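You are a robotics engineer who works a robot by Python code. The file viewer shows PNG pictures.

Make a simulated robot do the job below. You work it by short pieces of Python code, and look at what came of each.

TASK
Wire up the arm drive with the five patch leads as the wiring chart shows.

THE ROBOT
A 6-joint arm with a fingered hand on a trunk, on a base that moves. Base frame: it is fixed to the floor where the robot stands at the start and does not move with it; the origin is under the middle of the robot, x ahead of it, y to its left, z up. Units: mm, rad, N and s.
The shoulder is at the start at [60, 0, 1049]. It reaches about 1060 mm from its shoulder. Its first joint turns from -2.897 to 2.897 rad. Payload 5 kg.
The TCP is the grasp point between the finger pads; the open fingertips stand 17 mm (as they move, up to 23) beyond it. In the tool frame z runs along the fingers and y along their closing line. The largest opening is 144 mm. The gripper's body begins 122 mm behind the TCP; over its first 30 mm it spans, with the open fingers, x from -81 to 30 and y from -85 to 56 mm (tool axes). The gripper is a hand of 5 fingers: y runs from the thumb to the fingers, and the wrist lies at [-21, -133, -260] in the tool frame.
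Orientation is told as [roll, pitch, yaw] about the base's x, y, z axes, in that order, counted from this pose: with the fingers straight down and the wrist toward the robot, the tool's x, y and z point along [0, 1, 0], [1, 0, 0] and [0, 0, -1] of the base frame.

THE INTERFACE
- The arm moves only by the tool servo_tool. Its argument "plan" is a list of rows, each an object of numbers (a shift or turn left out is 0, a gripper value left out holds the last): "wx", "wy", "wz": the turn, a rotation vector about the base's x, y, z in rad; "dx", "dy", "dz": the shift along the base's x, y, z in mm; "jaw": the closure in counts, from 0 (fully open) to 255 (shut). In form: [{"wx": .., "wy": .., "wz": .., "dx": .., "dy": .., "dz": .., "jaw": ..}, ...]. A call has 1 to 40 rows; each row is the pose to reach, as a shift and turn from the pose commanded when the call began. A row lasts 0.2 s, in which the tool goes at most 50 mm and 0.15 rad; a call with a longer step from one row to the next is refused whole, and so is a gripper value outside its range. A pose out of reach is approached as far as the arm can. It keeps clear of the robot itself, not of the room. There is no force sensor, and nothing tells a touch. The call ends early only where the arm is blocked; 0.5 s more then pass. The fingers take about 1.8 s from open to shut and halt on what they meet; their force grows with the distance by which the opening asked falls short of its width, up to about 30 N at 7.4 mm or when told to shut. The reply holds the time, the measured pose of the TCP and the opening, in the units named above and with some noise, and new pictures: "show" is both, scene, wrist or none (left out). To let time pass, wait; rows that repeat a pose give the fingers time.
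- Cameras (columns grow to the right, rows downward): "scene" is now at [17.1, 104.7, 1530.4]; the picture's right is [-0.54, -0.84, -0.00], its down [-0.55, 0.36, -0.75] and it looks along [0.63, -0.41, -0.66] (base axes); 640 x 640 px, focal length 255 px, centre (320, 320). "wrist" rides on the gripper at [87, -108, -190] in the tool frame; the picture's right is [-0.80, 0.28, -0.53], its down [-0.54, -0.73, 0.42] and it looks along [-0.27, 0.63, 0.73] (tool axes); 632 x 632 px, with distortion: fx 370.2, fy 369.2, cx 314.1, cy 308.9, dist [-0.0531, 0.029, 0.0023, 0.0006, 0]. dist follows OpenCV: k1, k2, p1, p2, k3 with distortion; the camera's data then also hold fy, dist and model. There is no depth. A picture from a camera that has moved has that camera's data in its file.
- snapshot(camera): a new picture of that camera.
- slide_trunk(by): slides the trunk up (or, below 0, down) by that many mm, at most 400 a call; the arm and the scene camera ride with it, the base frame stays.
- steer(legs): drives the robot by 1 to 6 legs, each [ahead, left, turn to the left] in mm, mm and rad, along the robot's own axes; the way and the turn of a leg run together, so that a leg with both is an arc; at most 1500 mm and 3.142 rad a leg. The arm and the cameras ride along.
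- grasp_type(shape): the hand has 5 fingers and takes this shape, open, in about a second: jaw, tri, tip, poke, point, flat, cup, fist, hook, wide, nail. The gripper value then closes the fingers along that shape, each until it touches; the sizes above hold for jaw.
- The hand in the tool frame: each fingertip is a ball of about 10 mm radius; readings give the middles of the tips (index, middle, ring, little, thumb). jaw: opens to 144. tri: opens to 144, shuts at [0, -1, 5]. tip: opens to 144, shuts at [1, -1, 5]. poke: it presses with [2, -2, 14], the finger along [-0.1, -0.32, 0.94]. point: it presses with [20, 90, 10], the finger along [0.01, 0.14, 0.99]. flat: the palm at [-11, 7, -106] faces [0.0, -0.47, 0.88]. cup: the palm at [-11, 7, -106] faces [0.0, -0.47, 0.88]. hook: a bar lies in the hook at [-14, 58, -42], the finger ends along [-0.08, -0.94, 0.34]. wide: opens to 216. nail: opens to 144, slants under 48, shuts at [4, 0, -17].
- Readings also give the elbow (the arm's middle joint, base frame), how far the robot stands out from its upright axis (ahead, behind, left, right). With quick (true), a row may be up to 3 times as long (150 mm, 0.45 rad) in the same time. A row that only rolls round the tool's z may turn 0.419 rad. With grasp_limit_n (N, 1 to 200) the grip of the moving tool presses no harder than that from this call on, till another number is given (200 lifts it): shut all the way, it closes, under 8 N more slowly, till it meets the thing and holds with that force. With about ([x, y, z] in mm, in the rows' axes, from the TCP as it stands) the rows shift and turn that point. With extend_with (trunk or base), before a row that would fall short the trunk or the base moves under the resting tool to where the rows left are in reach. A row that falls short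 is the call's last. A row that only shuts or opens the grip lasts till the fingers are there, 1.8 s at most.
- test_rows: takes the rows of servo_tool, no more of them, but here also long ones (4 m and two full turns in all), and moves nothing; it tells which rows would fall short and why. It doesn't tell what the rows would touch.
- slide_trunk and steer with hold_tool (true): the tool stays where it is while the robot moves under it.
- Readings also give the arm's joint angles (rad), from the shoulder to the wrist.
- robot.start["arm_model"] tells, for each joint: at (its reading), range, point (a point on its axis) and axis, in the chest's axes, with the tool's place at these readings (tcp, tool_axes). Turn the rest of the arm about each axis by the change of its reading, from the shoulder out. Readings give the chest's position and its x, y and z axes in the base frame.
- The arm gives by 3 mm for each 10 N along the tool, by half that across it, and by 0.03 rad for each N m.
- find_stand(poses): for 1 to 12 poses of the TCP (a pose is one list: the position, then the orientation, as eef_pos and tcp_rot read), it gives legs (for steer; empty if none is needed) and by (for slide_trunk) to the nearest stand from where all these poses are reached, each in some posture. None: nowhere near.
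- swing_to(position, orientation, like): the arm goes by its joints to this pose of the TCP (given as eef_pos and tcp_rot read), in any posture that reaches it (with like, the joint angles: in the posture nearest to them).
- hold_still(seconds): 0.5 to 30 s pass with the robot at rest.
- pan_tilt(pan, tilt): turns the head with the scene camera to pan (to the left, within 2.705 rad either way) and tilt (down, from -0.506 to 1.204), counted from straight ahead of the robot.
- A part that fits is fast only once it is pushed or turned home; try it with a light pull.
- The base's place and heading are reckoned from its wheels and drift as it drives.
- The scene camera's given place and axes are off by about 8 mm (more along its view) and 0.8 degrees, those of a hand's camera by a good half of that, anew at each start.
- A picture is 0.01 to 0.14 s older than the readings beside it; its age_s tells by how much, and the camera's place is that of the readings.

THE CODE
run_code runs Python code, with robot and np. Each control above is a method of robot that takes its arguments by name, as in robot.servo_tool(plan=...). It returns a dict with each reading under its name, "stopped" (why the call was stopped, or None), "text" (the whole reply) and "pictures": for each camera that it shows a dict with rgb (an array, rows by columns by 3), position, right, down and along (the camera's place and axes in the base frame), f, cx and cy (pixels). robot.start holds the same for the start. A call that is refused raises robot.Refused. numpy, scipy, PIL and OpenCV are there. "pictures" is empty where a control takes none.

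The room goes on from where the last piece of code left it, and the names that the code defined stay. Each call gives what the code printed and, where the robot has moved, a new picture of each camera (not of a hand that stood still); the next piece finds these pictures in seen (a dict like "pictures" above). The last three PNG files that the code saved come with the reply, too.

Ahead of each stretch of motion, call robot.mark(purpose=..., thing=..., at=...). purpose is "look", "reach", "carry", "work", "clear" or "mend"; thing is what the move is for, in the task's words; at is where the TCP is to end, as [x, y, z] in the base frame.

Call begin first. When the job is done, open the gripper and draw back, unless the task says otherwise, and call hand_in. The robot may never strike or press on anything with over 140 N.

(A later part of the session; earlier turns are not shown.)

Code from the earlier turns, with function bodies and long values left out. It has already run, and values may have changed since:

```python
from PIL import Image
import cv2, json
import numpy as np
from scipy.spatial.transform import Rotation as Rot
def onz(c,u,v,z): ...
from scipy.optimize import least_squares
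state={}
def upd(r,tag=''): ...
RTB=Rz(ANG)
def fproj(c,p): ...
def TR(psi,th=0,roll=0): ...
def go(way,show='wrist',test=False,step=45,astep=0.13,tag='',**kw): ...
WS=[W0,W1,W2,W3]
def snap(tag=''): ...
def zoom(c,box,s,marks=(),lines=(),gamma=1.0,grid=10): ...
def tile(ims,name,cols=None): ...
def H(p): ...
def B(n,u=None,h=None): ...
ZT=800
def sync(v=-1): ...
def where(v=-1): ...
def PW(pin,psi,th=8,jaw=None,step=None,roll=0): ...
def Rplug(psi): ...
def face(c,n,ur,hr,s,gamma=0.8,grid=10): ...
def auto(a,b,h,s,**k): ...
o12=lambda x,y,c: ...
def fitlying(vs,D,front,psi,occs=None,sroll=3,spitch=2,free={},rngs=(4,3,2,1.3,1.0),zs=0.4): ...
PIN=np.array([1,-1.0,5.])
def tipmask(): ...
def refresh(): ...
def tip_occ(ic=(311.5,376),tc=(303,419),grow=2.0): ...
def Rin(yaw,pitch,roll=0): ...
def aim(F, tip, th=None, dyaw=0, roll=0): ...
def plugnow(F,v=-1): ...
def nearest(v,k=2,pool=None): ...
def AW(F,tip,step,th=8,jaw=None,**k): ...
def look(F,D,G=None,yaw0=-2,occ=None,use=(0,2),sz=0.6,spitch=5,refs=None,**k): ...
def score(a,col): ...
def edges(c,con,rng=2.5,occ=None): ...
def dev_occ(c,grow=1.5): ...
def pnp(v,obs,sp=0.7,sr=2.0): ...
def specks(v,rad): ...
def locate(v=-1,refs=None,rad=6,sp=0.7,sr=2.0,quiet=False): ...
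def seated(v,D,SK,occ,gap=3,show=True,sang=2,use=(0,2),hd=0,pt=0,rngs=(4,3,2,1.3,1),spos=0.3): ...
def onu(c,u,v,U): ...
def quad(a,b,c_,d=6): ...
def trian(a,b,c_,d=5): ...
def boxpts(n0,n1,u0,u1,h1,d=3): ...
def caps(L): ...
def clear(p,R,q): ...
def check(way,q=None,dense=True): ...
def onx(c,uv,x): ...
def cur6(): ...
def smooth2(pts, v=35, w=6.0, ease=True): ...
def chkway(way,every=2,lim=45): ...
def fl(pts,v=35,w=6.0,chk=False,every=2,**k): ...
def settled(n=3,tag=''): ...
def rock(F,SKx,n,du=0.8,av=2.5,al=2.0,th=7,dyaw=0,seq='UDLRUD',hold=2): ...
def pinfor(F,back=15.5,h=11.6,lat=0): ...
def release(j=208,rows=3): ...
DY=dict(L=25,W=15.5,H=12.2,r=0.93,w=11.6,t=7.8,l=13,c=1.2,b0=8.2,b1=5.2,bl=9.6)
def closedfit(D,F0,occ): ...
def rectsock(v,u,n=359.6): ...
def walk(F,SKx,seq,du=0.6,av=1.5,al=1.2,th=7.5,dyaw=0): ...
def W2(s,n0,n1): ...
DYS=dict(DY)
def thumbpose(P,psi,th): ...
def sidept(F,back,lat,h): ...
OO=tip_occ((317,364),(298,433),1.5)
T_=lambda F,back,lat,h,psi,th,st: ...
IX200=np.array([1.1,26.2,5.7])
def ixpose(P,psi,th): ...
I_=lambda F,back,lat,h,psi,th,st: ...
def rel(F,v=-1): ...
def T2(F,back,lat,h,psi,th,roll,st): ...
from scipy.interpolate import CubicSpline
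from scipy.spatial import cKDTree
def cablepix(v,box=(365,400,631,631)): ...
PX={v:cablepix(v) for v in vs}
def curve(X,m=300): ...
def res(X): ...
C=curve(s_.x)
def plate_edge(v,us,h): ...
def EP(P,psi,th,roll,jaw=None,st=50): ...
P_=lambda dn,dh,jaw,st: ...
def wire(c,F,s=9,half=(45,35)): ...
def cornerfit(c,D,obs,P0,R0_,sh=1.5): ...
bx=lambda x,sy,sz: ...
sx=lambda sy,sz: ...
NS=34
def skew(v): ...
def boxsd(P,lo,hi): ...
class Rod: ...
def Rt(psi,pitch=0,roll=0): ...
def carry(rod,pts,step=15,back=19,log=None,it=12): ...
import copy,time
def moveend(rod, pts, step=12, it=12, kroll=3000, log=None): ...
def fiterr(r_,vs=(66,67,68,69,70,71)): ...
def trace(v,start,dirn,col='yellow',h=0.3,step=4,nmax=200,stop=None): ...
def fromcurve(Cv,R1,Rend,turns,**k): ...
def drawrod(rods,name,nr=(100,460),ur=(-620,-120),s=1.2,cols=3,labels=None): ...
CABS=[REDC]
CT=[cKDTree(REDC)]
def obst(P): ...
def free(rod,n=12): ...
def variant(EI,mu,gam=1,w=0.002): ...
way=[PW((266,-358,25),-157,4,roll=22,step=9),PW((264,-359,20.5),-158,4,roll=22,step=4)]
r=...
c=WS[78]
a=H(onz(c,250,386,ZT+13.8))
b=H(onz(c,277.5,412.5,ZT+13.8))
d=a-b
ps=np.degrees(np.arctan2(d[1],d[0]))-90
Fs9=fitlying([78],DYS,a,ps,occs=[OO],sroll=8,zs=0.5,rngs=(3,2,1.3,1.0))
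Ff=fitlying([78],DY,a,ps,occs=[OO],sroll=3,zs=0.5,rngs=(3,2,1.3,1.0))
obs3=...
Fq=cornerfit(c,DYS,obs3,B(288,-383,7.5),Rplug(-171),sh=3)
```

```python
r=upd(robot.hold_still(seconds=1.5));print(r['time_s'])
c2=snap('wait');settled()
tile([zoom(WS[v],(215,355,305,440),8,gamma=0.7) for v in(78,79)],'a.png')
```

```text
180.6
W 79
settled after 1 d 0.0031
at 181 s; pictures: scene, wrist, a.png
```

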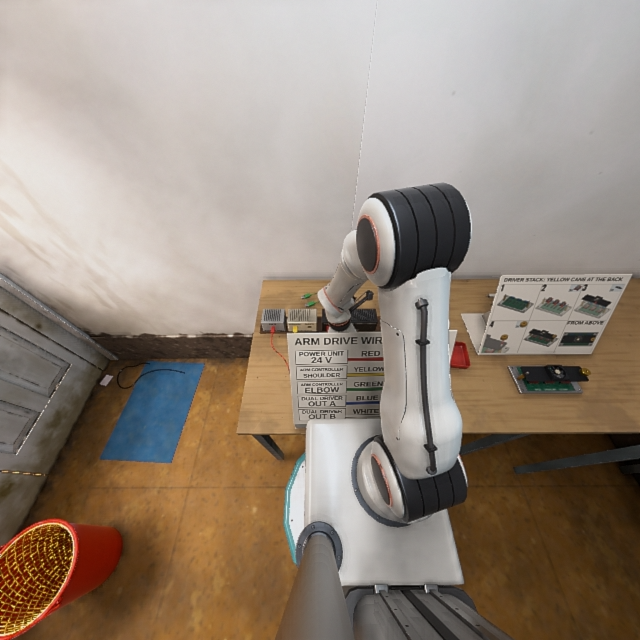

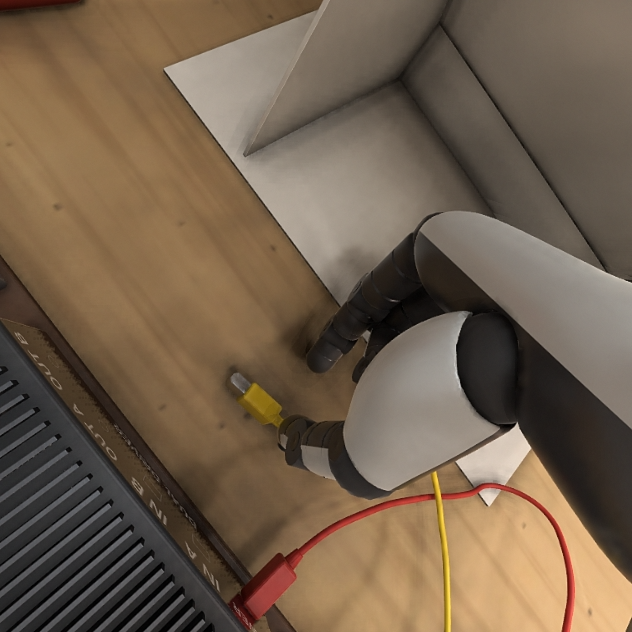

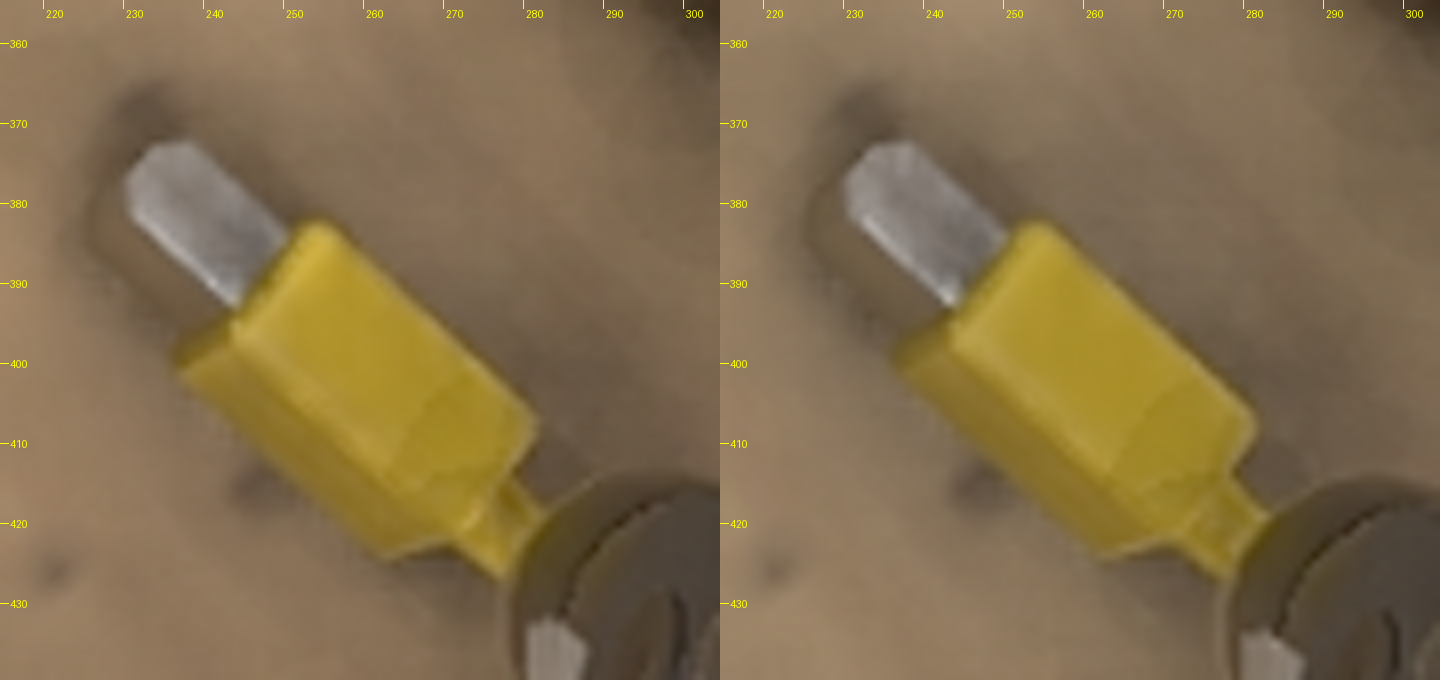

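```python
def colpix(v,col,box):
    sc=score(WS[v]['rgb'],col)>0.3;mm=np.zeros_like(sc);mm[box[1]:box[3],box[0]:box[2]]=sc[box[1]:box[3],box[0]:box[2]]
    n,lab,st,_=cv2.connectedComponentsWithStats(mm.astype(np.uint8));keep=np.isin(lab,[i for i in range(1,n) if st[i,4]>60]);yy,xx=np.nonzero(keep);P_=np.c_[xx,yy].astype(float);t=cKDTree(P_);out=[]
    for p in P_[::10]:
        q=p
        for k in range(3): q=P_[t.query_ball_point(q,6.5)].mean(0)
        out.append(q)
    return np.array(out)
RP={77:colpix(77,'red',(312,460,470,520)),78:colpix(78,'red',(310,470,475,550)),74:colpix(74,'red',(540,515,631,628)),73:colpix(73,'red',(540,530,631,628)),67:colpix(67,'red',(440,520,550,600)),71:colpix(71,'red',(450,500,555,590))}
def rc(X):
    Q=np.r_[[(325,-298.4,40)],X.reshape(-1,3)];return CubicSpline(np.arange(len(Q))*30,Q,bc_type=((1,np.array([-1.,0,0])),'natural'))(np.linspace(0,30*(len(Q)-1),200))
X0=np.array([(295,-296,37),(268,-283,28),(245,-262,16),(226,-238,6),(210,-214,1),(196,-190,3),(180,-168,1)],float)
def rs(X):
    Cc=rc(X);r=[cKDTree(fproj(WS[v],B(Cc))).query(RP[v])[0]/1.5 for v in RP];ds=np.linalg.norm(np.diff(Cc,axis=0),axis=1)
    return np.concatenate(r+[(ds[::10]*199/210-1)*10,np.minimum(Cc[::5,2]-0.3,0),(X-X0.ravel())/20])
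s_=least_squares(rs,X0.ravel(),loss='soft_l1',diff_step=1e-3,max_nfev=80);print(s_.cost,s_.x.reshape(-1,3).round())
REDC=np.r_[np.linspace((355,-298.4,40),(325,-298.4,40),20),rc(s_.x)];CABS[0]=REDC;CT[0]=cKDTree(REDC)
PX[77]=cablepix(77,(392,455,631,631));PX[78]=cablepix(78,(392,455,631,631))
def replay(EI,w,gam,mu):
    r_,tw=fromcurve(C[::-1],Rt(-90),Rt(-163,0,-90),0,EI=EI,w=w,gam=gam,mu=mu);r_.terms(r_.R,False);r_.anch=(r_.P.copy(),np.r_[np.full(NS,0.1),np.zeros(13)]);r_.solve(40)
    for k in range(5): r_.solve(20)
    e=[fiterr(r_)];f0=np.linalg.norm(r_.fe[:2])
    moveend(r_,[(282,-434,17,-166,-93),(228,-448,17,-176,-110),(194,-452,16,-181,-123)],step=16);e.append(fiterr(r_,[73]))
    moveend(r_,[(206,-448,8,-193,-95),(225,-458,20,-183,-87),(295,-500,50,-160,-60),(290,-442,42,-156,-60),(284,-365.5,24,-156,-61)],step=16);e.append(fiterr(r_,[77]));tq=r_.tq
    moveend(r_,[(269,-371,11.5,-159,-61)]);free(r_,10);e.append(fiterr(r_,[78]));return r_,np.round(e,1),f0,tq
rng=np.random.default_rng(1);RS=[];t0=time.time()
while time.time()-t0<100:
    w=np.exp(rng.uniform(np.log(0.001),np.log(0.012)));EI=(1000+w*250000)*np.exp(rng.normal(0,0.25));gam=np.exp(rng.uniform(np.log(0.6),np.log(2.5)));mu=rng.uniform(0.25,1.0)
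    r_,e,f0,tq=replay(EI,w,gam,mu);RS.append((r_,e));print('EI %.0f w %.4f gam %.2f mu %.2f'%(EI,w,gam,mu),e,'f0 %.2f tq %.1f'%(f0,tq),r_.plug())
```

```text
75.62331882102715 [[ 297. -291.   40.]
 [ 269. -275.   33.]
 [ 244. -254.   26.]
 [ 226. -234.   19.]
 [ 205. -214.   11.]
 [ 186. -191.    2.]
 [ 185. -158.    2.]]
EI 2323 w 0.0036 gam 0.74 mu 0.96 [3.2 4.5 3.  4.8] f0 0.16 tq -7.2 [ 282.3 -374.2    6.  -190.5    1.   -89.6]
EI 1725 w 0.0022 gam 1.96 mu 0.56 [6.2 5.8 6.6 7.5] f0 0.10 tq -11.1 [ 270.8 -374.7    4.5 -181.2    0.8   -1.7]
EI 2131 w 0.0039 gam 1.76 mu 0.65 [7.6 7.5 4.  5.1] f0 0.15 tq -11.1 [ 279.2 -379.     4.5 -186.1    0.9   -1.5]
EI 1505 w 0.0023 gam 0.92 mu 0.59 [2.5 4.7 4.4 5.1] f0 0.14 tq -5.2 [ 274.8 -379.9    4.3 -192.7    0.4   -0.5]
EI 1254 w 0.0014 gam 0.80 mu 0.45 [ 3.8  4.8 12.7  7.4] f0 0.13 tq -3.9 [ 276.3 -381.7    4.3 -203.8    0.2   -0.6]
EI 2439 w 0.0065 gam 1.20 mu 0.99 [7.  7.3 2.  2.8] f0 0.17 tq -8.0 [ 265.9 -371.1    4.6 -189.3    1.5   -2.4]
EI 2324 w 0.0109 gam 1.30 mu 0.46 [ 7.6  9.2  3.  18.7] f0 0.29 tq -9.1 [ 303.2 -369.7    4.7 -177.1    1.8   -0.9]
EI 1449 w 0.0015 gam 0.71 mu 0.72 [ 5.4  5.2  9.3 12.3] f0 0.10 tq -2.7 [ 276.8 -378.5    5.9 -201.8    0.3  -90.4]
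EI 4537 w 0.0069 gam 2.22 mu 0.28 [10.   8.3 13.2 16.5] f0 0.57 tq -30.1 [ 277.7 -364.4    4.9 -160.1    2.4   -1.6]
EI 1278 w 0.0037 gam 0.66 mu 0.73 [5.2 6.9 1.8 0.8] f0 0.16 tq -0.3 [ 275.9 -371.3    6.  -179.6    0.9  -89.2]
EI 2596 w 0.0083 gam 0.87 mu 0.88 [6.9 7.8 6.2 1.8] f0 0.25 tq 1.4 [ 270.  -370.5    4.7 -184.3    1.7   -2.1]
EI 1932 w 0.0035 gam 1.76 mu 0.36 [8.7 8.3 4.7 8.6] f0 0.25 tq -10.4 [ 281.9 -369.4    4.5 -172.8    0.9   -1.6]
EI 3644 w 0.0077 gam 1.84 mu 0.39 [9.1 8.5 6.9 9.5] f0 0.43 tq -25.7 [ 299.3 -360.5    5.  -161.5    2.1   -5. ]
EI 2502 w 0.0073 gam 0.67 mu 0.89 [6.3 6.9 6.9 1.7] f0 0.28 tq 1.7 [ 282.8 -373.8    6.8 -181.7    3.   -88. ]
EI 3110 w 0.0085 gam 1.18 mu 0.46 [7.9 8.7 4.7 7.5] f0 0.42 tq -13.2 [ 288.8 -365.4    4.7 -168.9    1.9   -2.3]
EI 1343 w 0.0010 gam 1.68 mu 0.88 [3.1 4.6 7.7 9.1] f0 0.07 tq -8.2 [ 260.  -371.9    4.3 -183.6    0.2   -0.8]
EI 1338 w 0.0020 gam 1.49 mu 0.85 [5.8 6.  3.8 6.7] f0 0.09 tq -6.1 [ 263.5 -372.1    4.3 -205.     0.3   -0.6]
EI 3987 w 0.0110 gam 1.19 mu 0.92 [7.8 8.7 2.3 5.5] f0 0.46 tq -15.6 [ 303.1 -361.8    9.8 -174.3    6.7  -60.2]
EI 2069 w 0.0029 gam 0.62 mu 0.76 [4.2 4.8 3.1 5.3] f0 0.19 tq -5.5 [ 283.7 -377.5    6.  -194.8    0.6  -90.7]
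EI 2384 w 0.0098 gam 2.12 mu 0.75 [7.4 9.  3.6 6.5] f0 0.20 tq -12.3 [ 272.6 -371.3    4.8 -197.9    2.    -3.4]
EI 1533 w 0.0018 gam 0.81 mu 0.87 [3.7 4.6 3.1 2.9] f0 0.09 tq -4.7 [ 276.5 -375.6    6.  -199.9    0.5  -90.2]
EI 1532 w 0.0012 gam 0.76 mu 0.53 [ 6.5  5.8 13.   7.1] f0 0.10 tq -4.4 [ 273.6 -379.8    4.2 -205.9    0.1   -0.7]
EI 1742 w 0.0022 gam 0.77 mu 0.55 [3.5 4.7 8.9 4.5] f0 0.17 tq -3.7 [ 275.9 -382.     4.3 -199.6    0.3   -0.8]
EI 1175 w 0.0010 gam 1.09 mu 0.33 [ 3.1  4.7 19.6  6.9] f0 0.10 tq -3.2 [ 280.6 -392.9    4.2 -191.3    0.1   -0.3]
EI 2224 w 0.0048 gam 1.69 mu 0.74 [8.1 7.8 3.8 6.4] f0 0.14 tq -11.2 [ 278.  -379.5    4.5 -189.5    1.    -1.4]
EI 2146 w 0.0029 gam 1.48 mu 0.86 [4.  5.3 4.  6.5] f0 0.09 tq -9.9 [ 272.4 -378.3    4.4 -195.4    0.7   -1.3]
EI 1744 w 0.0023 gam 0.79 mu 1.00 [3.3 4.5 3.3 4.6] f0 0.10 tq -5.8 [ 277.9 -374.2    6.  -194.4    0.7  -89.8]
EI 1418 w 0.0018 gam 0.67 mu 0.44 [4.  4.9 5.1 7. ] f0 0.17 tq -2.5 [ 281.9 -371.6    6.  -177.2    0.6  -89.7]
EI 3298 w 0.0067 gam 0.72 mu 0.53 [2.7 5.5 4.  4.5] f0 0.42 tq -9.2 [ 316.6 -386.8    4.6 -171.1    1.4   -2.1]
EI 1925 w 0.0028 gam 1.15 mu 0.69 [2.7 4.9 4.9 6.9] f0 0.14 tq -9.4 [ 274.2 -377.2    4.4 -202.7    0.6   -1.3]
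EI 2059 w 0.0081 gam 1.01 mu 0.59 [7.  8.9 3.5 6.1] f0 0.26 tq -8.6 [ 284.1 -367.2    4.6 -187.3    1.5   -1.8]
EI 1264 w 0.0025 gam 0.80 mu 0.46 [2.7 5.4 3.6 3.8] f0 0.16 tq -3.6 [ 274.4 -377.5    4.3 -193.6    0.4   -0.4]
EI 1362 w 0.0022 gam 1.37 mu 0.98 [5.9 6.7 3.6 6.9] f0 0.11 tq -5.8 [ 260.7 -369.9    4.3 -208.4    0.3   -0.8]
EI 2909 w 0.0069 gam 1.77 mu 0.70 [8.9 8.5 3.9 6. ] f0 0.31 tq -15.5 [ 275.5 -370.5    4.7 -177.5    1.7   -2.9]
EI 2717 w 0.0098 gam 1.23 mu 0.31 [7.9 9.  4.6 8.1] f0 0.37 tq -12.3 [ 302.9 -354.6    4.8 -160.9    2.2   -0.8]
EI 2651 w 0.0034 gam 0.73 mu 0.63 [3.7 4.7 6.5 4.8] f0 0.26 tq -5.9 [ 302.9 -389.5    6.  -182.9    0.8  -89.6]
EI 2483 w 0.0070 gam 1.80 mu 0.64 [8.6 8.7 4.1 4.4] f0 0.26 tq -13.3 [ 276.9 -371.4    4.6 -180.1    1.5   -2.1]
EI 1019 w 0.0014 gam 1.06 mu 0.47 [2.5 4.8 4.7 5.8] f0 0.10 tq -3.9 [ 271.6 -372.1    4.3 -188.     0.3   -0.4]
EI 2436 w 0.0082 gam 1.05 mu 0.42 [7.8 8.9 4.6 7.4] f0 0.34 tq -9.4 [ 283.2 -367.9    4.6 -172.1    1.5   -1.5]
EI 3145 w 0.0081 gam 2.41 mu 0.72 [8.9 8.7 3.3 8. ] f0 0.27 tq -25.4 [ 273.9 -370.7    5.4 -175.6    2.1   -7.8]
EI 2263 w 0.0056 gam 0.93 mu 0.55 [5.  6.7 3.4 6.1] f0 0.26 tq -7.7 [ 287.5 -375.9    4.5 -190.8    1.2   -2.1]
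EI 4238 w 0.0104 gam 2.46 mu 0.82 [9.  8.7 1.8 5.7] f0 0.34 tq -33.9 [ 279.2 -369.9    6.5 -175.     3.6  -12.8]
EI 1561 w 0.0024 gam 1.03 mu 0.54 [2.6 4.9 4.5 5.1] f0 0.14 tq -5.8 [ 279.  -382.     4.3 -188.9    0.4   -0.6]
EI 1958 w 0.0035 gam 1.21 mu 0.98 [4.5 5.6 3.  3. ] f0 0.10 tq -7.9 [ 279.5 -375.3    6.1 -195.5    1.2  -88.4]
EI 1125 w 0.0020 gam 1.13 mu 0.41 [3.5 5.6 4.8 8.2] f0 0.12 tq -4.5 [ 272.5 -370.8    4.3 -179.2    0.4   -0.5]
EI 3508 w 0.0095 gam 0.93 mu 1.00 [6.1 7.1 5.4 2.1] f0 0.31 tq -0.3 [ 273.  -370.9    4.8 -183.6    2.1   -3.3]
EI 1844 w 0.0019 gam 1.42 mu 0.85 [2.5 4.5 5.7 5.6] f0 0.08 tq -7.8 [ 269.8 -377.6    4.3 -197.7    0.4   -0.9]
EI 1490 w 0.0048 gam 1.78 mu 0.27 [8.7 8.8 5.7 9.5] f0 0.19 tq -10.1 [ 280.5 -366.8    4.4 -173.     0.8   -0.8]
EI 2237 w 0.0030 gam 1.19 mu 0.35 [2.7 4.9 6.8 6.1] f0 0.22 tq -10.4 [ 308.2 -403.6    4.3 -171.6    0.6   -0.5]
EI 1893 w 0.0017 gam 1.04 mu 0.84 [ 3.3  4.9 11.8  3.1] f0 0.08 tq -4.4 [ 282.  -382.     6.  -196.9    0.6  -88.9]
EI 3356 w 0.0045 gam 1.71 mu 0.70 [5.7 5.9 6.7 9.4] f0 0.22 tq -22.5 [ 275.4 -370.3    5.7 -174.9    1.7  -10.9]
EI 1277 w 0.0020 gam 0.86 mu 0.31 [2.6 4.9 5.5 7.2] f0 0.16 tq -4.8 [ 284.9 -394.5    4.3 -187.8    0.4   -0.3]
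EI 2932 w 0.0109 gam 1.81 mu 0.65 [ 7.7  9.   3.5 15.8] f0 0.29 tq -14.7 [ 287.  -378.2    4.9 -185.7    2.3   -1. ]
EI 2018 w 0.0046 gam 0.78 mu 0.76 [3.5 5.8 2.9 4.6] f0 0.21 tq -6.7 [ 286.4 -372.9    6.1 -187.2    1.2  -89.1]
EI 1821 w 0.0041 gam 2.33 mu 0.37 [9.5 8.6 5.2 9.2] f0 0.22 tq -13.8 [ 279.9 -370.5    4.4 -175.4    0.9   -1.3]
EI 1755 w 0.0036 gam 1.67 mu 0.46 [7.6 8.5 4.6 7.8] f0 0.15 tq -9.1 [ 275.8 -370.     4.4 -177.3    0.8   -1.3]
EI 1142 w 0.0014 gam 0.77 mu 0.39 [ 3.6  4.8 14.8  7.3] f0 0.13 tq -3.0 [ 275.5 -382.9    4.3 -204.4    0.2   -0.5]
EI 1465 w 0.0038 gam 2.35 mu 0.97 [9.6 8.2 3.1 6.8] f0 0.09 tq -8.5 [ 263.  -370.8    4.3 -205.2    0.6   -1. ]
at 181 s; pictures: none, as the robot has not moved
```

```python
sync();TH200=np.array([0.7,-25.0,3.8])
Fn=dict(front=np.array([290.0,-382.5,8]),R=Rplug(-171))
way=[T2(Fn,24,-16,33,-162,6,11,12),T2(Fn,14,-21,24,-168,8,2,12),T2(Fn,13,-20,15,-168,8,0,6),T2(Fn,13,-15,15.5,-168,8,0,5),T2(Fn,13,-1,21,-168,8,0,4)]
check(way,dense=False);print([H(w[0]+w[1]@IX200).round() for w in way])
r=go(way,tag='yel2 nudge');c=settled();locate(refs=[77,66,67],rad=8,sp=1.0,sr=3)
zoom(c,(250,340,360,450),8,gamma=0.7).save('a.png')
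```

```text
[ 280. -364.   27.] [-0.25  0.65  0.    1.94 -0.46  1.18  2.89] err 0 {'chart': '37(8)', 'units': '35(1)'}
[ 285. -371.   22.] [-0.24  0.79  0.    1.74 -0.52  1.46  2.86] err 0 {'units': '16(2)'}
[ 284. -372.   14.] [-0.23  0.83  0.    1.7  -0.54  1.5   2.84] err 0 {'units': '9(2)'}
[ 279. -373.   14.] [-0.23  0.82  0.    1.72 -0.53  1.48  2.85] err 0 {'units': '14(2)'}
[ 266. -375.   20.] [-0.24  0.79  0.    1.78 -0.52  1.46  2.86] err 0 {'chart': '41(8)', 'units': '29(2)'}
[array([ 255., -373.,   21.]), array([ 259., -377.,   20.]), array([ 258., -378.,   13.]), array([ 253., -379.,   14.]), array([ 239., -381.,   19.])]
t 183.3 T [ 262.6 -372.    23.9] err [-1.3  1.8 -0.8] [-0.  2. -5.] w 36.1 q [-0.239, 0.791, 0.0, 1.768, -0.52, 1.47, 2.859]
W 80
settled after 1 d 0.0028
locate 80 specks 4 obs 39 med 0.63 dp [-0.848  0.319  0.168  1.809  3.255 -0.026] sd [0.171 0.097 0.337 1.689 1.76  1.004]
pin [ 265.54 -375.01   19.03] psi -168.27 th 7.97 roll 0.23
at 183 s; pictures: scene, wrist, a.png
```

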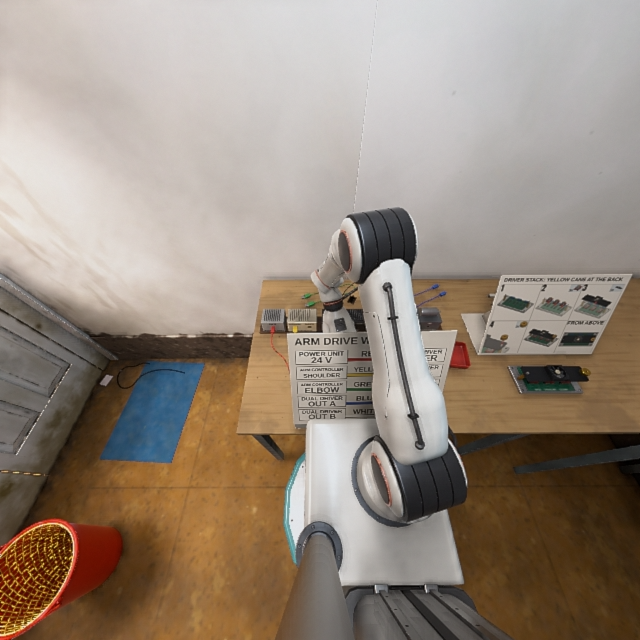

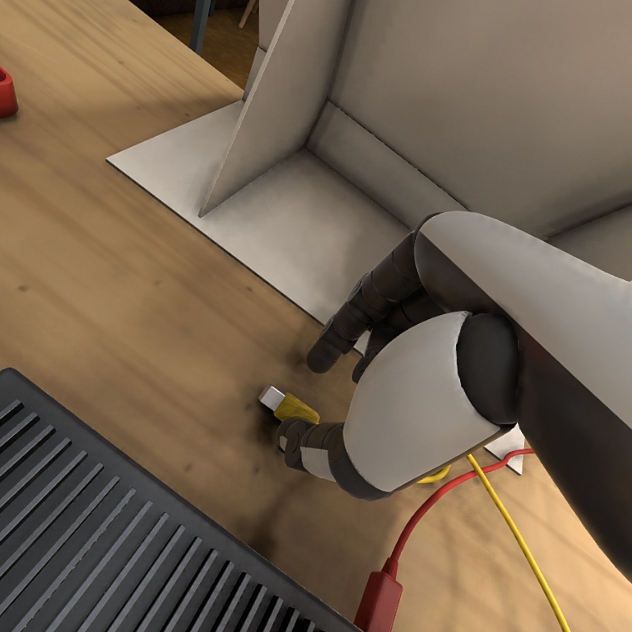

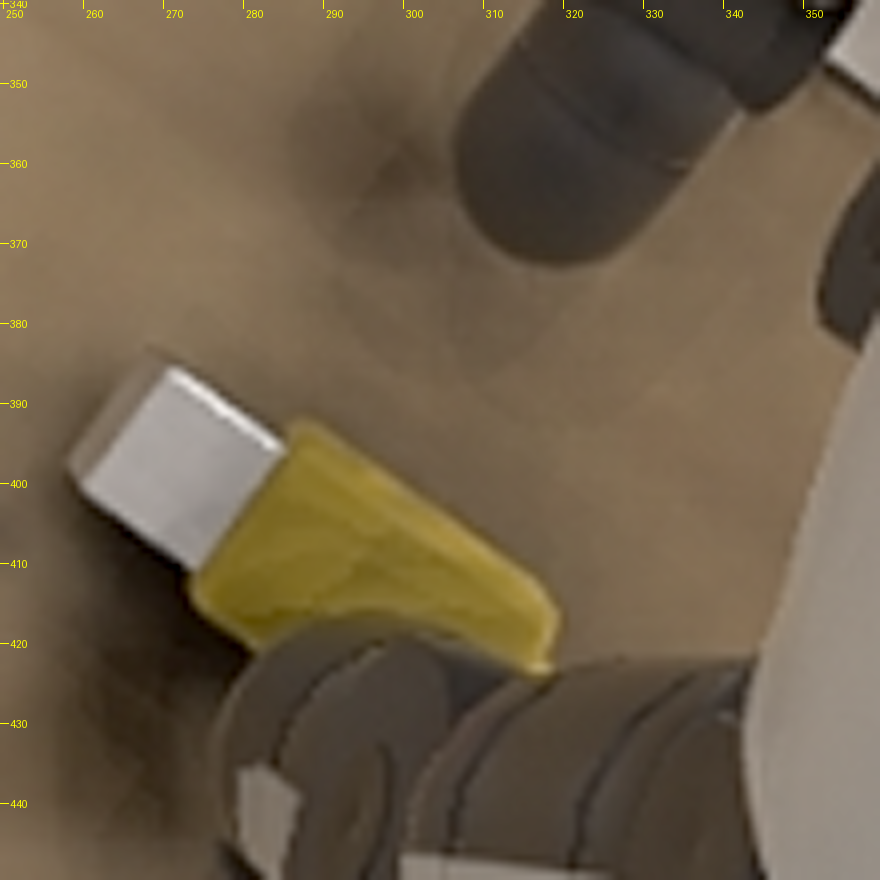

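```python
c=WS[80]
sx2=lambda sy,sz:(lambda D:np.array([D['l']-2.2,sy*D['w']/2,sz*D['t']/2]))
obs4=[(bx(0,-1,1),(287,393.5)),(bx(0,1,1),(273.3,412.5)),(bx(-1,-1,1),(318.5,416.5)),(sx2(-1,1),(270.8,386.3)),(sx2(1,1),(260,400.3)),(bx(0,-1,-1),(287.5,391.5))]
for r0 in(-20,-40):
    Fq=cornerfit(c,DY,obs4,onz(c,279,401,ZT+7),Rplug(-175)@Rot.from_rotvec([np.radians(r0),0,0]).as_matrix(),sh=1.5)
print(c['r']['fingertips'])
for nm,P_ in(('thumb',c['r']['fingertips'][4]),('index',c['r']['fingertips'][0])):
    q=c['tp']+c['tR']@np.array(P_);print(nm,H(q).round(1),(Fq['R'].T@(q-Fq['p'])).round(1))
wire(c,Fq,12,(40,35)).save('a.png')
```

```text
[ 275.7 -384.7    6.4] psi -180.2 pitch -4.5 roll -34.8 cost 7.3
[ 275.7 -384.7    6.4] psi -180.2 pitch -4.5 roll -34.8 cost 7.3
[[0.3, 27.0, 6.1], [-12.1, -4.7, -66.8], [-34.6, -9.6, -78.0], [-51.8, -10.9, -87.8], [-0.2, -28.2, 3.5]]
thumb [ 291.9 -368.1   20.2] [-17.7   6.1  19.5]
index [ 238.  -380.2   18. ] [ -5.3 -37.3 -12.4]
at 183 s; pictures: a.png
```

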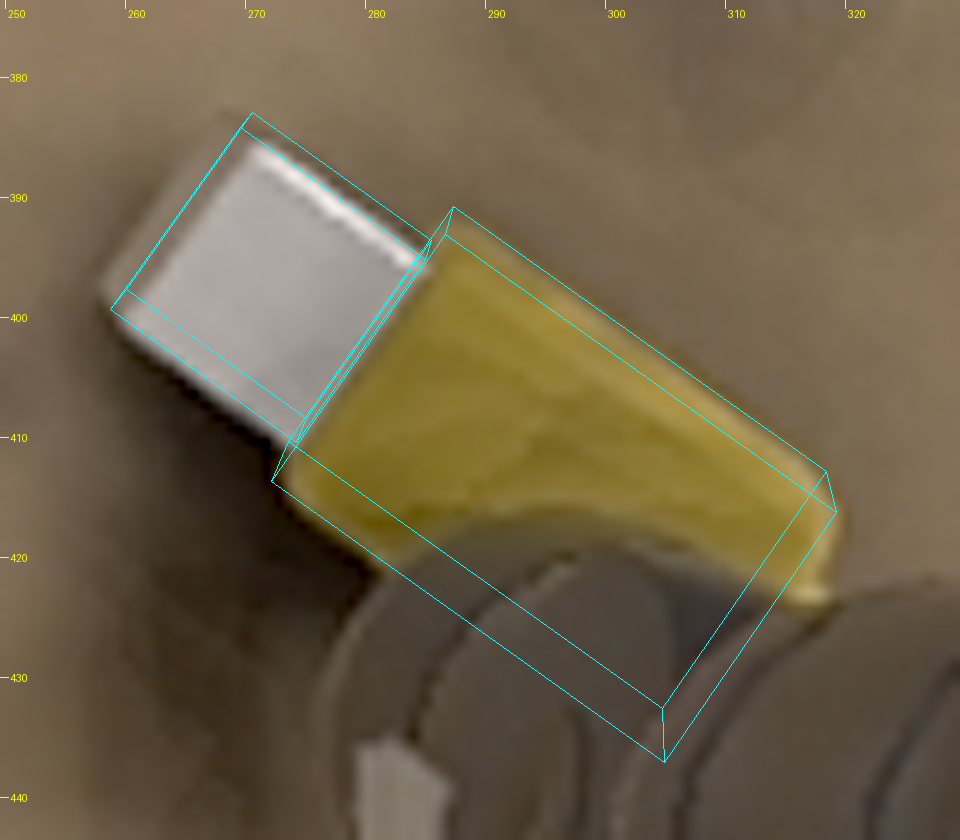

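```python
PX[80]=cablepix(80,(400,450,631,631))
good=sorted(RS,key=lambda x:x[1].sum())[:14];G2=[];ims=[]
for r0,e in good:
    r_=copy.deepcopy(r0);roll0=r_.plug()[5]
    moveend(r_,[(290,-382.5,8,-171,-75)]);t75=r_.tq;e78=fiterr(r_,[78])
    moveend(r_,[(276.5,-384.7,8,-180,-35)]);t35=r_.tq;e80=fiterr(r_,[80]);hm=r_.P[10:26,2].max();r2=copy.deepcopy(r_);moveend(r2,[(272,-385,4.6,-181,0)]);t0_=r2.tq;free(r2,6)
    print('EI %.0f w %.4f gam %.2f mu %.2f'%(r_.EI,r_.w,r_.gam,r_.mu),e,'| t75 %.1f e78 %.1f t35 %.1f e80 %.1f hm %.0f t0 %.1f'%(t75,e78,t35,e80,hm,t0_),r2.plug());G2.append(r_)
    ims.append(zoom(WS[80],(330,350,590,632),1.6,gamma=0.8,grid=50,lines=[fproj(WS[80],B(r_.P[2:NS]))]))
tile(ims[:12],'a.png',cols=4)
```

```text
EI 1533 w 0.0018 gam 0.81 mu 0.87 [3.7 4.6 3.1 2.9] | t75 -0.8 e78 3.3 t35 -4.0 e80 4.5 hm 31 t0 2.8 [ 272.5 -385.7    4.3 -198.7    0.2   -1. ]
EI 1278 w 0.0037 gam 0.66 mu 0.73 [5.2 6.9 1.8 0.8] | t75 -0.2 e78 1.0 t35 -4.8 e80 5.7 hm 28 t0 1.7 [ 272.8 -384.7    4.3 -180.7    0.6   -0.5]
EI 2323 w 0.0036 gam 0.74 mu 0.96 [3.2 4.5 3.  4.8] | t75 -1.8 e78 4.8 t35 -4.9 e80 3.4 hm 31 t0 3.7 [ 273.5 -384.4    4.5 -197.2    0.9   -2.1]
EI 1264 w 0.0025 gam 0.80 mu 0.46 [2.7 5.4 3.6 3.8] | t75 -2.8 e78 4.0 t35 -4.1 e80 6.4 hm 27 t0 1.5 [ 272.8 -385.1    4.3 -182.2    0.4   -0.5]
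EI 1744 w 0.0023 gam 0.79 mu 1.00 [3.3 4.5 3.3 4.6] | t75 -0.8 e78 4.5 t35 -4.7 e80 3.5 hm 32 t0 3.1 [ 272.7 -384.6    4.3 -197.1    0.4   -1.3]
EI 1958 w 0.0035 gam 1.21 mu 0.98 [4.5 5.6 3.  3. ] | t75 -3.1 e78 3.3 t35 -5.4 e80 5.0 hm 29 t0 4.5 [ 272.6 -384.8    4.5 -197.2    0.8   -1.9]
EI 3298 w 0.0067 gam 0.72 mu 0.53 [2.7 5.5 4.  4.5] | t75 -9.3 e78 2.9 t35 -7.6 e80 5.8 hm 27 t0 3.2 [ 275.4 -385.5    4.6 -180.5    1.6   -2.1]
EI 1505 w 0.0023 gam 0.92 mu 0.59 [2.5 4.7 4.4 5.1] | t75 -4.3 e78 3.9 t35 -4.9 e80 6.4 hm 27 t0 2.3 [ 272.8 -385.1    4.3 -182.2    0.4   -0.6]
EI 2018 w 0.0046 gam 0.78 mu 0.76 [3.5 5.8 2.9 4.6] | t75 -2.3 e78 4.6 t35 -4.7 e80 3.6 hm 30 t0 3.3 [ 273.2 -384.     4.5 -196.7    1.    -1.8]
EI 1561 w 0.0024 gam 1.03 mu 0.54 [2.6 4.9 4.5 5.1] | t75 -5.4 e78 4.1 t35 -4.8 e80 6.6 hm 27 t0 2.7 [ 272.9 -385.2    4.3 -182.2    0.4   -0.7]
EI 2069 w 0.0029 gam 0.62 mu 0.76 [4.2 4.8 3.1 5.3] | t75 -1.0 e78 3.4 t35 -3.6 e80 3.8 hm 32 t0 3.0 [ 273.7 -386.4    4.4 -199.7    0.6   -1.5]
EI 1019 w 0.0014 gam 1.06 mu 0.47 [2.5 4.8 4.7 5.8] | t75 -2.7 e78 5.5 t35 -3.5 e80 7.2 hm 26 t0 1.9 [ 272.7 -385.1    4.3 -181.6    0.3   -0.5]
EI 1844 w 0.0019 gam 1.42 mu 0.85 [2.5 4.5 5.7 5.6] | t75 -8.2 e78 3.4 t35 -6.9 e80 6.3 hm 27 t0 4.2 [ 272.8 -385.     4.4 -182.2    0.5   -1.3]
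EI 2439 w 0.0065 gam 1.20 mu 0.99 [7.  7.3 2.  2.8] | t75 -5.1 e78 0.6 t35 -8.2 e80 4.9 hm 28 t0 4.8 [ 273.2 -384.6    4.6 -182.5    1.5   -2.3]
at 183 s; pictures: a.png
```

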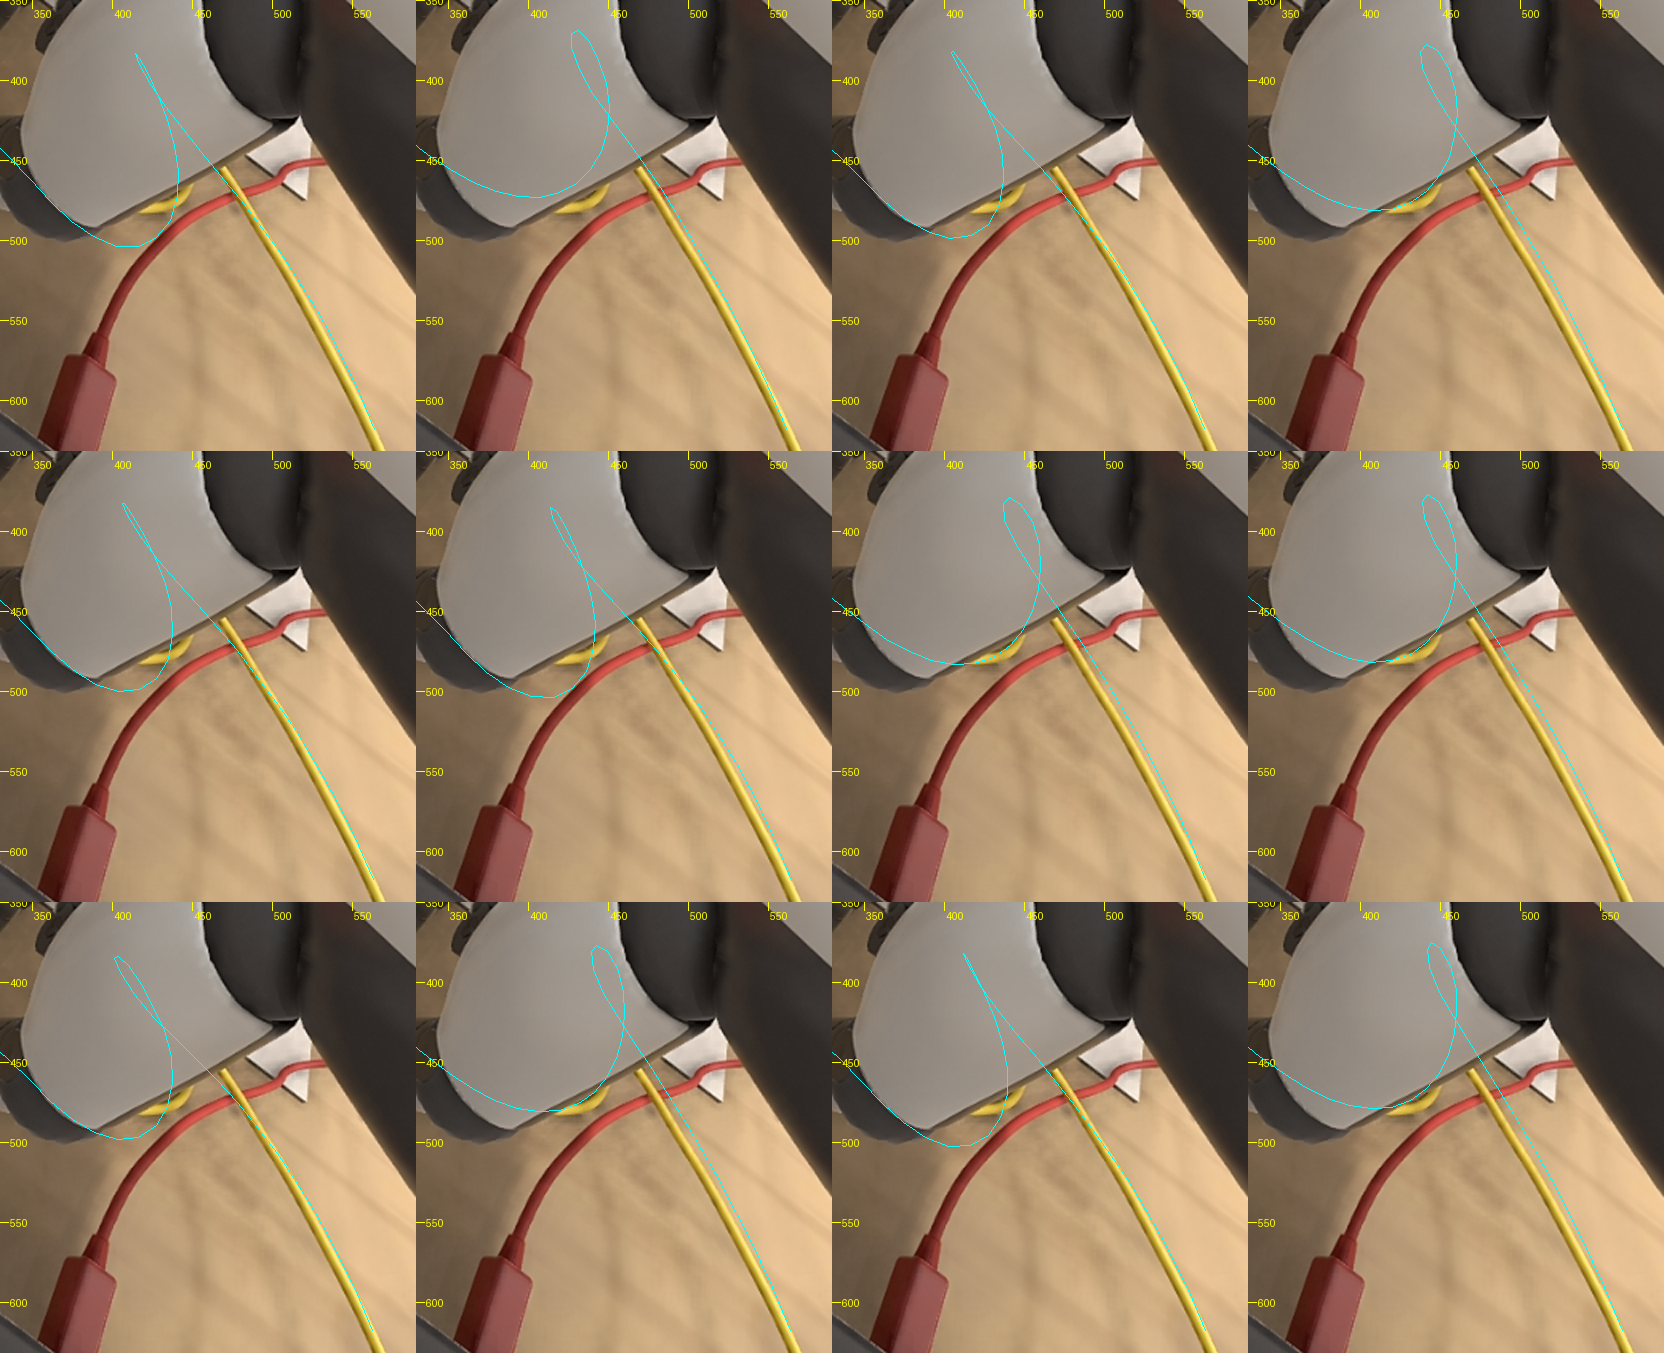

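```python
import inspect, time
print(TH200,IX200,PIN,len(WS))
c=WS[80]
im1=zoom(c,(200,290,440,530),4,gamma=0.7)
im1.save('a.png')
Image.fromarray(c['rgb']).save('b.png')
where()
print(Fq.keys(), H(Fq['p']), (RTB.T@Fq['R']).round(2))
```

```text
[  0.7 -25.    3.8] [ 1.1 26.2  5.7] [ 1. -1.  5.] 81
pin [ 265.54 -375.01   19.03] psi -168.27 th 7.97 roll 0.23
dict_keys(['D', 'p', 'R']) [ 275.671 -384.674    6.357] [[-0.    0.82  0.57]
 [-1.    0.04 -0.07]
 [-0.08 -0.57  0.82]]
at 183 s; pictures: a.png, b.png
```

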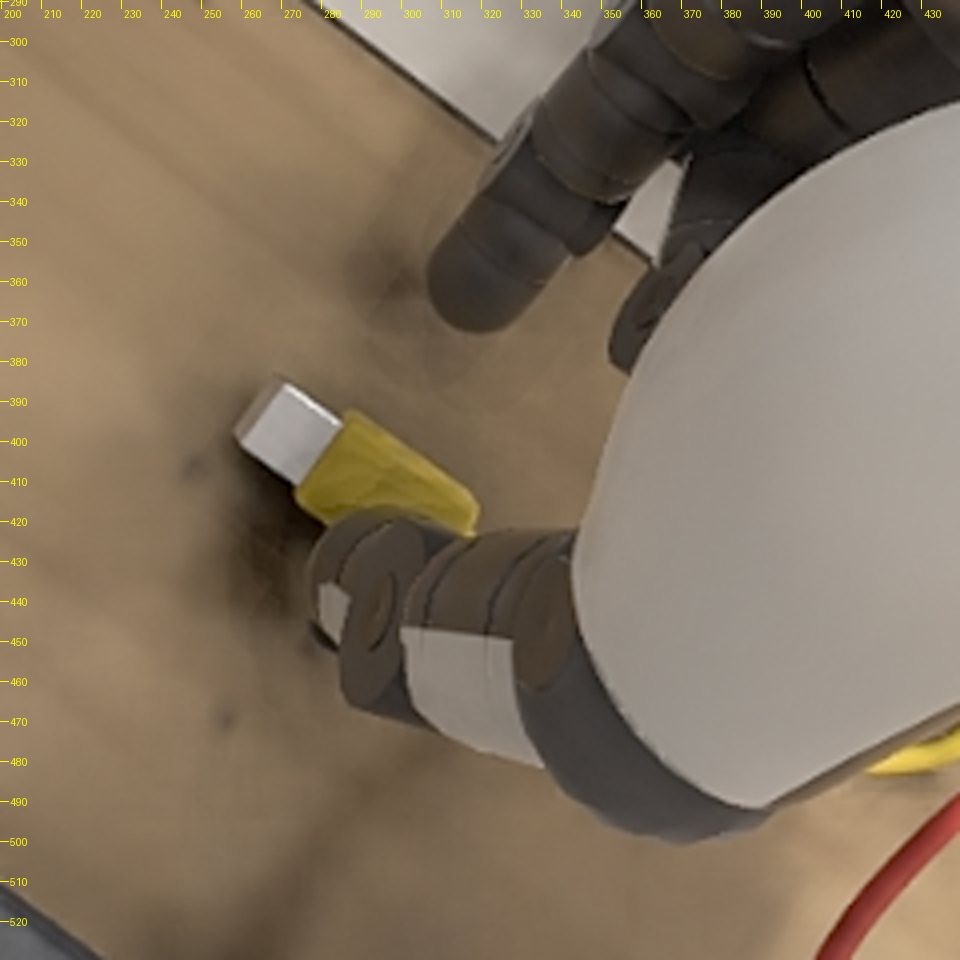

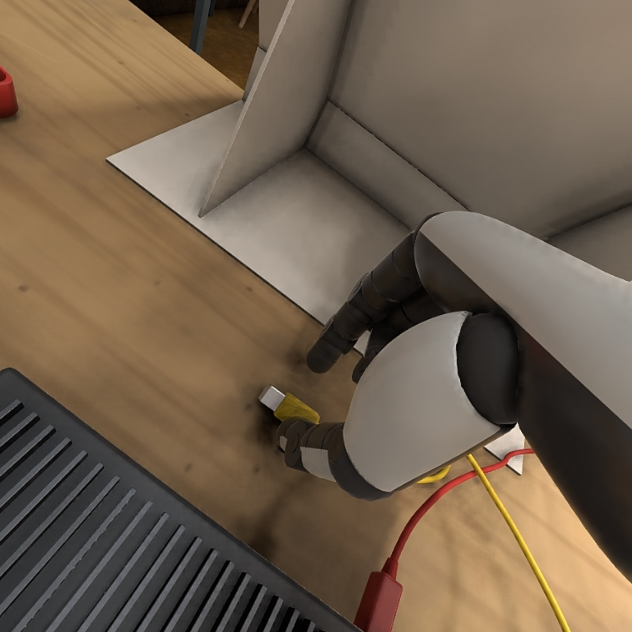

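```python
sync(80)
r=state['r'];print({k:r[k] for k in r if k not in('text','pictures')})
c=WS[80]
key=[k for k in r if 'tip' in k.lower()];print(key)
```

```text
{'stopped': None, 'time_s': 183.3, 'eef_pos': [819.3, -113.1, 823.9], 'tcp_rot': [0.14, -0.002, -3.123], 'width': 36.1, 'shape': 'tip', 'fingertips': [[0.3, 27.0, 6.1], [-12.1, -4.7, -66.8], [-34.6, -9.6, -78.0], [-51.8, -10.9, -87.8], [-0.2, -28.2, 3.5]], 'joint angles': [-0.239, 0.791, 0.0, 1.768, -0.52, 1.47, 2.859], 'elbow': [691.2, -66.2, 1400.7], "joints allow a turn about the tool's z of": [0.175, -2.618], 'trunk travel left (down, up)': [-588.0, 2.0], 'robot x, y, heading': [359.7, -71.2, -0.184], 'stands out': [650.0, 319.0, 319.0, 319.0], 'chest position': [356.2, -71.4, 1178.2], 'chest axes': [[0.9828, -0.1845, -0.0012], [0.1845, 0.9828, -0.0008], [0.0013, 0.0006, 1.0]], 'head pan, tilt': [0.002, 0.949]}
['fingertips']
at 183 s; pictures: none, as the robot has not moved
```

```python
TH=np.array([-0.2,-28.2,3.5])
t0=H(state['pc']+state['Rc']@TH);print(t0)
def TW(t,psi,th,roll,st,TH=TH):
    R=TR(psi,th,roll);return (B(t)-R@TH,R,None,st)
way=[TW(t0+[-2.7,-0.3,0.7],-171,8,0,50),TW(t0+[-5.4,-0.6,1.2],-174,8,0,50),TW(t0+[-8,-1,1.2],-177,8,0,50)]
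check(way)
robot.mark(purpose='mend',thing='second yellow plug',at=[float(x) for x in way[-1][0]])
go(way,tag='y2 push flat');settled();locate(refs=[78,80]);sync()
zoom(WS[-1],(220,310,400,490),5,gamma=0.7).save('a.png')
```

```text
[ 291.889 -368.115   20.237]
[ 263. -374.   20.] [-0.22  0.79  0.    1.78 -0.49  1.46  2.88] err 0 {'chart': '40(8)', 'units': '29(2)'}
[ 260. -373.   20.] [-0.21  0.78  0.    1.78 -0.47  1.47  2.91] err 0 {'chart': '39(8)', 'units': '31(2)'}
[ 257. -372.   20.] [-0.2   0.78  0.    1.78 -0.44  1.47  2.93] err 0 {'chart': '39(8)', 'units': '33(2)'}
t 184.4 T [ 254.8 -369.9   26. ] err [-0.8  0.6  1.1] [-5. -1. -2.] w 36.0 q [-0.211, 0.782, 0.0, 1.778, -0.442, 1.466, 2.937]
W 81
settled after 1 d 0.0029
locate 81 specks 3 obs 18 med 0.42 dp [ 0.292  0.103  0.934 -0.734  1.082  0.062] sd [0.14  0.115 0.304 1.62  1.801 1.065]
pin [ 256.35 -372.04   20.23] psi -177.03 th 8.27 roll -0.07
at 184 s; pictures: scene, wrist, a.png
```

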